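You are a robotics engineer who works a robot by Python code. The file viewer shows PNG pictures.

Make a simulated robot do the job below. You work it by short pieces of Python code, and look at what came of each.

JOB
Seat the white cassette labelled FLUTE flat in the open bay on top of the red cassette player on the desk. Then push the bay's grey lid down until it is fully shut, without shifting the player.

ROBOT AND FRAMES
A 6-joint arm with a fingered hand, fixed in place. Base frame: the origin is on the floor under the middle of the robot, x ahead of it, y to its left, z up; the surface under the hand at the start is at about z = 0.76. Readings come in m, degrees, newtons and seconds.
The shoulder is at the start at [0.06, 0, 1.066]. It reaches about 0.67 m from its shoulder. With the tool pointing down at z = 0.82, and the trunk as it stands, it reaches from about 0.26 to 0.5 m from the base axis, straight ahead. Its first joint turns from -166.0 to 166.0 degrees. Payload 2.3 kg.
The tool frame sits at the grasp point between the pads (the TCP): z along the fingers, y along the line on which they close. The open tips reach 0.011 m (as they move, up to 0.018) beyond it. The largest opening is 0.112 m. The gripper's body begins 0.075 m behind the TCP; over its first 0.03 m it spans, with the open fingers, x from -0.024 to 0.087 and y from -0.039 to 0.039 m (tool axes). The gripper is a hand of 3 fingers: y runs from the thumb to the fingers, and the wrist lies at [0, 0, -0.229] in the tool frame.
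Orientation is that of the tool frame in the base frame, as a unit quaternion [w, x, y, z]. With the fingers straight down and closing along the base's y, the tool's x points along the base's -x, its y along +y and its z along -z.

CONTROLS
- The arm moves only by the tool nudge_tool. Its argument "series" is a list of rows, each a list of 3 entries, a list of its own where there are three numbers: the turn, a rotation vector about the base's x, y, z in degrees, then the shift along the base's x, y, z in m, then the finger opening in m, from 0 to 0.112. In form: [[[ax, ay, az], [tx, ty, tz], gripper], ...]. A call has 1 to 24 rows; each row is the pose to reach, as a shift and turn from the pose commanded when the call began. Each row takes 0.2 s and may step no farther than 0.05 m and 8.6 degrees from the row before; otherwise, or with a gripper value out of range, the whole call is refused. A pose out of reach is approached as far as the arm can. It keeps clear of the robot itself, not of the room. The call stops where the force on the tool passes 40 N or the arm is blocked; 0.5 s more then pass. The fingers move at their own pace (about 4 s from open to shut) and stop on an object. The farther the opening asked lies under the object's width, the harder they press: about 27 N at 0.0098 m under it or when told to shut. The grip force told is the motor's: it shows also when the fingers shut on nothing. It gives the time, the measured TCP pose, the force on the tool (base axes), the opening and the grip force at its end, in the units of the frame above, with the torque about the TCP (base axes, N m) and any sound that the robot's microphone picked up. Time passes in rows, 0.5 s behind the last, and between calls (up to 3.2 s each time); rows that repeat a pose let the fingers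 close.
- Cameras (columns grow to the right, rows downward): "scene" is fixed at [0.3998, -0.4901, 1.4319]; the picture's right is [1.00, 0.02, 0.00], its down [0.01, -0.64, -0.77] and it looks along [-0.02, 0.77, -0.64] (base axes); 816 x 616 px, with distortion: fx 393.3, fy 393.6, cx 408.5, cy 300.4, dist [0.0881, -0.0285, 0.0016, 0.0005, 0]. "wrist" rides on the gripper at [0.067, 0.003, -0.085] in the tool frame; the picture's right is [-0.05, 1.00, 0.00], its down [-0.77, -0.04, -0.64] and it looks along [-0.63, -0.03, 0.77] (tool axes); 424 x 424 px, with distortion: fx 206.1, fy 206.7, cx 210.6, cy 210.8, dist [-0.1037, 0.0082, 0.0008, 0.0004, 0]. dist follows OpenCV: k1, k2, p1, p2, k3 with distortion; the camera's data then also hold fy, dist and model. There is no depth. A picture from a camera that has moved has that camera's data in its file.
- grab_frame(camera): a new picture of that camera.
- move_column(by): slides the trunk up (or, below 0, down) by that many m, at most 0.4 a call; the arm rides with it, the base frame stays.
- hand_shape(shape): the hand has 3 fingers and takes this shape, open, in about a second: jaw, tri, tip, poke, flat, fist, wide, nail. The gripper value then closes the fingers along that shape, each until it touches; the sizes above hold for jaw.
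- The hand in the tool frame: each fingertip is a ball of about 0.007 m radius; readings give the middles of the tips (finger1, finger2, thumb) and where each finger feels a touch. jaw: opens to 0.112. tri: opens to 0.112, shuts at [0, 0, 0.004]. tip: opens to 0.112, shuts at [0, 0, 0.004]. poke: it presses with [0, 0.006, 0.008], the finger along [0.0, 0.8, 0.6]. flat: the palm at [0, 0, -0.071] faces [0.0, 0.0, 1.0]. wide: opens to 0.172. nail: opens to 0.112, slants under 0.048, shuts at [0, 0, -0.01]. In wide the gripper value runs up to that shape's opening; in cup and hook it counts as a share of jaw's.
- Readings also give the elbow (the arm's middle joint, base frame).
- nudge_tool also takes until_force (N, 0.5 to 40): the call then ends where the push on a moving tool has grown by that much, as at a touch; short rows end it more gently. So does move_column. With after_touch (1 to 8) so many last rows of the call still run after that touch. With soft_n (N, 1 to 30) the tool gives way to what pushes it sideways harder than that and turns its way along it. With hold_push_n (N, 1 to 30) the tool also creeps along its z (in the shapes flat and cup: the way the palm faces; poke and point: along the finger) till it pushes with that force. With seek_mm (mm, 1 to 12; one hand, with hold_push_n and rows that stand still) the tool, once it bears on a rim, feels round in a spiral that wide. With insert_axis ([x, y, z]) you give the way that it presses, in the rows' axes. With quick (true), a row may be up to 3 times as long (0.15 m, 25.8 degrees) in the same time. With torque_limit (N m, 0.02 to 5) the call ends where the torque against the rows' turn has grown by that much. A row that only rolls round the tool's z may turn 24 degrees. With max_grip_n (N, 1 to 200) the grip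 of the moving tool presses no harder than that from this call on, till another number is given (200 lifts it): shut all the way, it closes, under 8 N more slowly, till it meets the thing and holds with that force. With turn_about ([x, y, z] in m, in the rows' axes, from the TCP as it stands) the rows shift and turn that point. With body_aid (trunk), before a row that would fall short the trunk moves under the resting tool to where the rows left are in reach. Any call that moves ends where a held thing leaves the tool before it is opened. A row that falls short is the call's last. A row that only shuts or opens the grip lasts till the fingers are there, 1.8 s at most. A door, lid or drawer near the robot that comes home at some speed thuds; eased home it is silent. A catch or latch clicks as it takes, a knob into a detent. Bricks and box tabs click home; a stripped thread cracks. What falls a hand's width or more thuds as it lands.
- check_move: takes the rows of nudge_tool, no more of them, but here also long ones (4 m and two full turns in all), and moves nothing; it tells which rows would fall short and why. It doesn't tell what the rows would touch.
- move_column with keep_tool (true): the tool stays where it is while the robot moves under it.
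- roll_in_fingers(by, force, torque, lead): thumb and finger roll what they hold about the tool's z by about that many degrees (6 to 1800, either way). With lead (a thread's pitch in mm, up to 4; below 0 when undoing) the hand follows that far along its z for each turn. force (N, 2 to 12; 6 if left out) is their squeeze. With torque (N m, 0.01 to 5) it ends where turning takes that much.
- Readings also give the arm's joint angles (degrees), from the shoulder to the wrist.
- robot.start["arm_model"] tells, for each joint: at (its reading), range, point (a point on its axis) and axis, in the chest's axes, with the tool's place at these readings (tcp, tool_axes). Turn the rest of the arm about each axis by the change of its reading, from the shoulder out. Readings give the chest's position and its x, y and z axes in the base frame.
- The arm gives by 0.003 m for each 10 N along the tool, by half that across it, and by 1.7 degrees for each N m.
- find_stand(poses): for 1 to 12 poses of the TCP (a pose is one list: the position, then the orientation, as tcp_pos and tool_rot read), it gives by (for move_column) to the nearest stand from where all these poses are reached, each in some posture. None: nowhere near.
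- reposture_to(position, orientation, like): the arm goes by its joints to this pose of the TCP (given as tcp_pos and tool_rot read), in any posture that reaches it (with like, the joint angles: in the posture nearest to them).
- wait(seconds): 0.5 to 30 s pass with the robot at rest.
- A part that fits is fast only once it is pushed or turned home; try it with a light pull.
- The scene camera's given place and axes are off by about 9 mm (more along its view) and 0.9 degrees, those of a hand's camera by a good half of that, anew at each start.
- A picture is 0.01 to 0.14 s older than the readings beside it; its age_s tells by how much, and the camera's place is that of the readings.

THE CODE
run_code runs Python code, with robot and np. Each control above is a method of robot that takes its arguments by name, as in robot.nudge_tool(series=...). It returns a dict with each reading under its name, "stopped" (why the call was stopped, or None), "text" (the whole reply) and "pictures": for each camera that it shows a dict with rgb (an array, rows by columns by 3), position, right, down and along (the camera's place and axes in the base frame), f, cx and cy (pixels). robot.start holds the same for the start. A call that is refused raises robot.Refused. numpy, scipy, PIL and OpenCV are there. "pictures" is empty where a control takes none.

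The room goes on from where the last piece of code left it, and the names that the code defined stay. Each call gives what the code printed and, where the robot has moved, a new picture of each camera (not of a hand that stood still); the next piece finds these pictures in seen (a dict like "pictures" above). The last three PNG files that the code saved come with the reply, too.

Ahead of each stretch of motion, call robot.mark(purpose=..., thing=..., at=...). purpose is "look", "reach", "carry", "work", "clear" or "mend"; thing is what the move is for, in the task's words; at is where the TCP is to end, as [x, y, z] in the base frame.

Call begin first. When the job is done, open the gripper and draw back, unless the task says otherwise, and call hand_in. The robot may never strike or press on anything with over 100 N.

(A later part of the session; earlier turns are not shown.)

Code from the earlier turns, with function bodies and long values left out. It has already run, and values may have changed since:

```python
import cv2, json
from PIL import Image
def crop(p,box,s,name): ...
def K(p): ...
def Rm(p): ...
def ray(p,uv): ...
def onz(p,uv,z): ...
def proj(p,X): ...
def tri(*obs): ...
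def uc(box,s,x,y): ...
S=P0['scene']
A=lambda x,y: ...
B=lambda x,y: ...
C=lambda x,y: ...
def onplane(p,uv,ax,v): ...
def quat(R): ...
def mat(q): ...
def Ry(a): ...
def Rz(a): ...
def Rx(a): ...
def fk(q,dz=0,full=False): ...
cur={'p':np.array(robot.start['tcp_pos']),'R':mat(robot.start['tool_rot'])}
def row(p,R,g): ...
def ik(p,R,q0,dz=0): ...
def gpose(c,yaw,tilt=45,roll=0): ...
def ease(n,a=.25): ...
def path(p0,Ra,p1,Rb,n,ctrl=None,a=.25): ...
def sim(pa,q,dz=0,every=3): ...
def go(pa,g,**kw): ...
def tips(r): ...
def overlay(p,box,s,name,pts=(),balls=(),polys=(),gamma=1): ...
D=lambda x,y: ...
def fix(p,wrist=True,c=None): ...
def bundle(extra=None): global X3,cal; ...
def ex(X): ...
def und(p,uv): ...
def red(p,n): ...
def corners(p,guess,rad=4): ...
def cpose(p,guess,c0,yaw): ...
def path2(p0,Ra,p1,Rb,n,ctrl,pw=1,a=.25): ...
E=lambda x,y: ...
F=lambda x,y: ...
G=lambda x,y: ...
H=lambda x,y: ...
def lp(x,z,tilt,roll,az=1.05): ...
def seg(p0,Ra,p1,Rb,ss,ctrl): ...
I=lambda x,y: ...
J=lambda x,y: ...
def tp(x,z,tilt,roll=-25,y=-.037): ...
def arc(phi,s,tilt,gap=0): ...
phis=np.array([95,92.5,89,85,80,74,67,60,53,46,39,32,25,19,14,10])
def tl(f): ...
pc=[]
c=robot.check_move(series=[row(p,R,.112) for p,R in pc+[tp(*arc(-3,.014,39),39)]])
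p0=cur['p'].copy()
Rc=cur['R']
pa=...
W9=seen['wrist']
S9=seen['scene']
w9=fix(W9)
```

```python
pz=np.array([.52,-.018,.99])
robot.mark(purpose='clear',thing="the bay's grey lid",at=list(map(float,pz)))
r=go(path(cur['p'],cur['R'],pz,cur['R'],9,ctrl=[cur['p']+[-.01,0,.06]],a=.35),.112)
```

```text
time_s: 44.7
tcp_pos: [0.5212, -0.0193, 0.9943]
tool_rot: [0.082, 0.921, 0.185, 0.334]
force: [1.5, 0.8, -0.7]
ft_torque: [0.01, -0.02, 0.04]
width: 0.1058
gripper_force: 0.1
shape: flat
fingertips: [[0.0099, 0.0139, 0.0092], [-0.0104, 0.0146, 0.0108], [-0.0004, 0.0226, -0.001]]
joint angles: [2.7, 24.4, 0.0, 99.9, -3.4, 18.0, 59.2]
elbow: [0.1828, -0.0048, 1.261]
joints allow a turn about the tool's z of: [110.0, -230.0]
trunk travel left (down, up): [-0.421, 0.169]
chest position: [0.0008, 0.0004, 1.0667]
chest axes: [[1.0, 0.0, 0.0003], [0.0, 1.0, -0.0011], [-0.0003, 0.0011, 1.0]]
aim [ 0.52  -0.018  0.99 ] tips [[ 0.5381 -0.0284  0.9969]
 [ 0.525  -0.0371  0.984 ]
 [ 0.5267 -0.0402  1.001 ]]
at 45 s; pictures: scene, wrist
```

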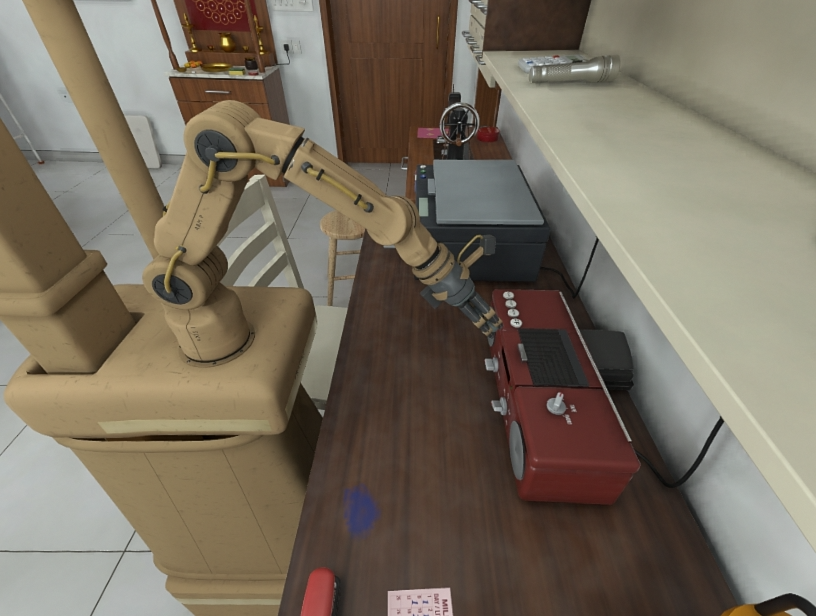

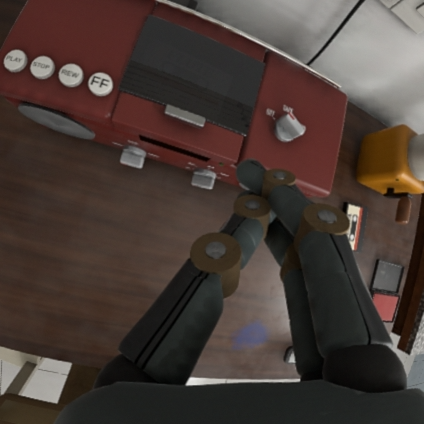

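```python
SE=robot.grab_frame(camera='scene')['pictures']['scene']
b=(470,275,650,515)
im=np.hstack([np.array(Image.fromarray(p['rgb']).crop(b).resize((720,960),Image.BICUBIC)) for p in (S,SE)]);Image.fromarray(im).save('a.png')
g=lambda p:cv2.cvtColor(p['rgb'],cv2.COLOR_RGB2GRAY)[392:512,485:645].astype(np.float32)
print(cv2.phaseCorrelate(g(S),g(SE)))
overlay(fix(SE,False),(490,310,610,410),10,'b.png',polys=[[[.6036,.076,.889],[.6036,-.059,.889],[.697,-.059,.889],[.697,.076,.889]]],gamma=.7)
```

```text
((0.014490782812814018, 0.0017788636330351437), 0.9911376029749711)
at 45 s; pictures: a.png, b.png
```

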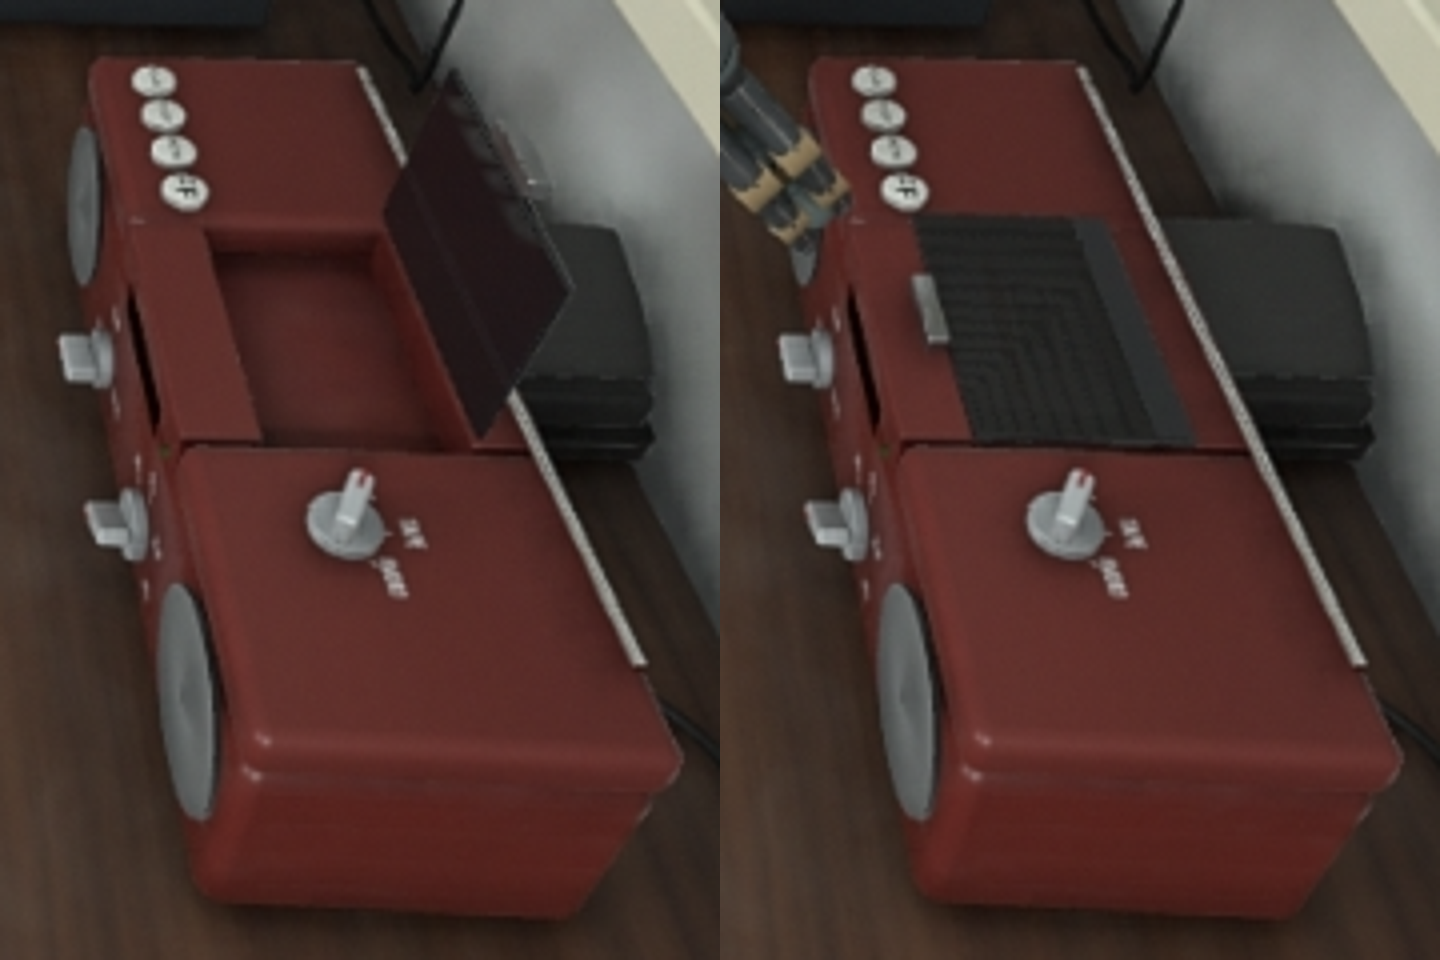

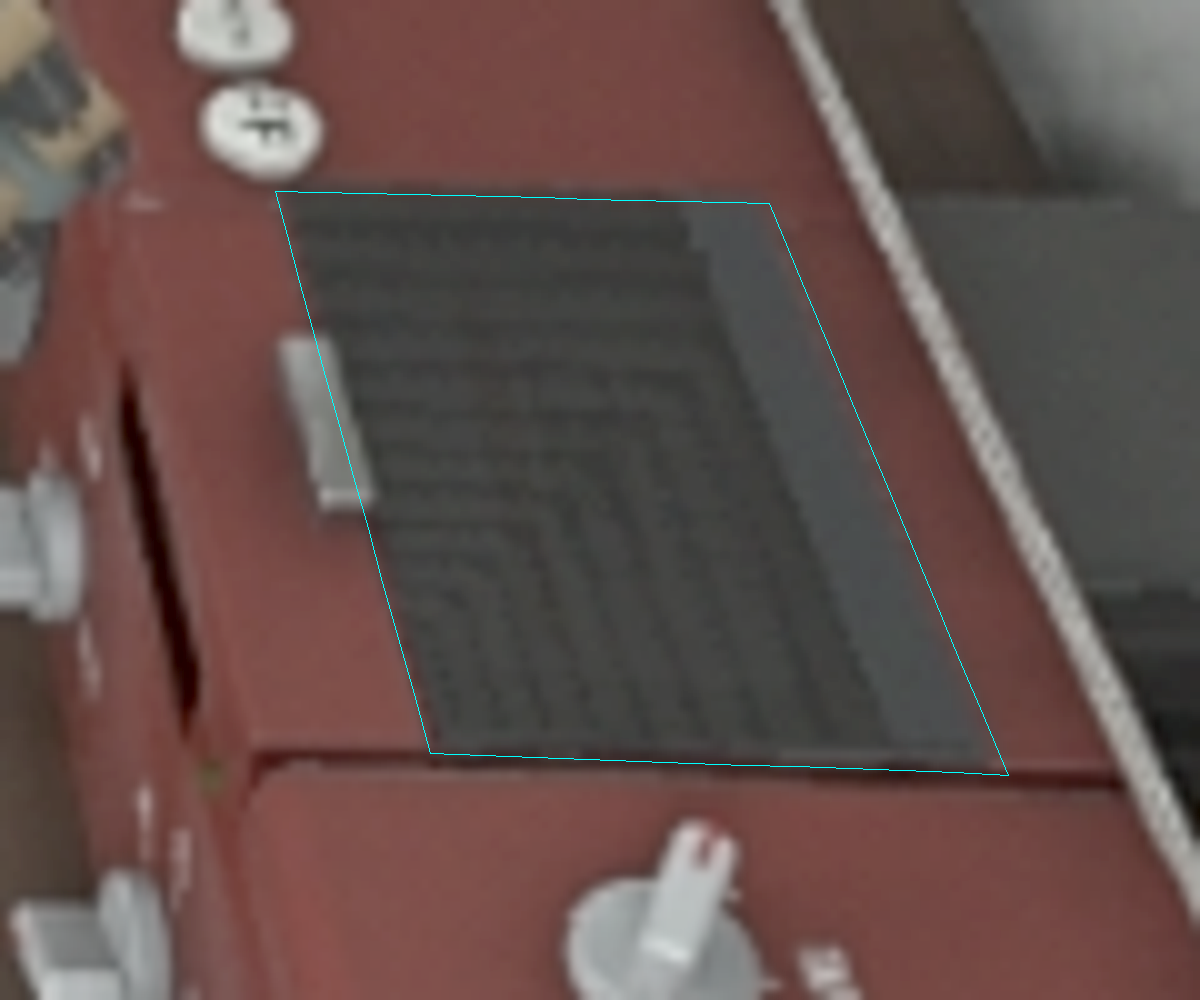

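Request:
hand_in()

```text
Handed in.
```

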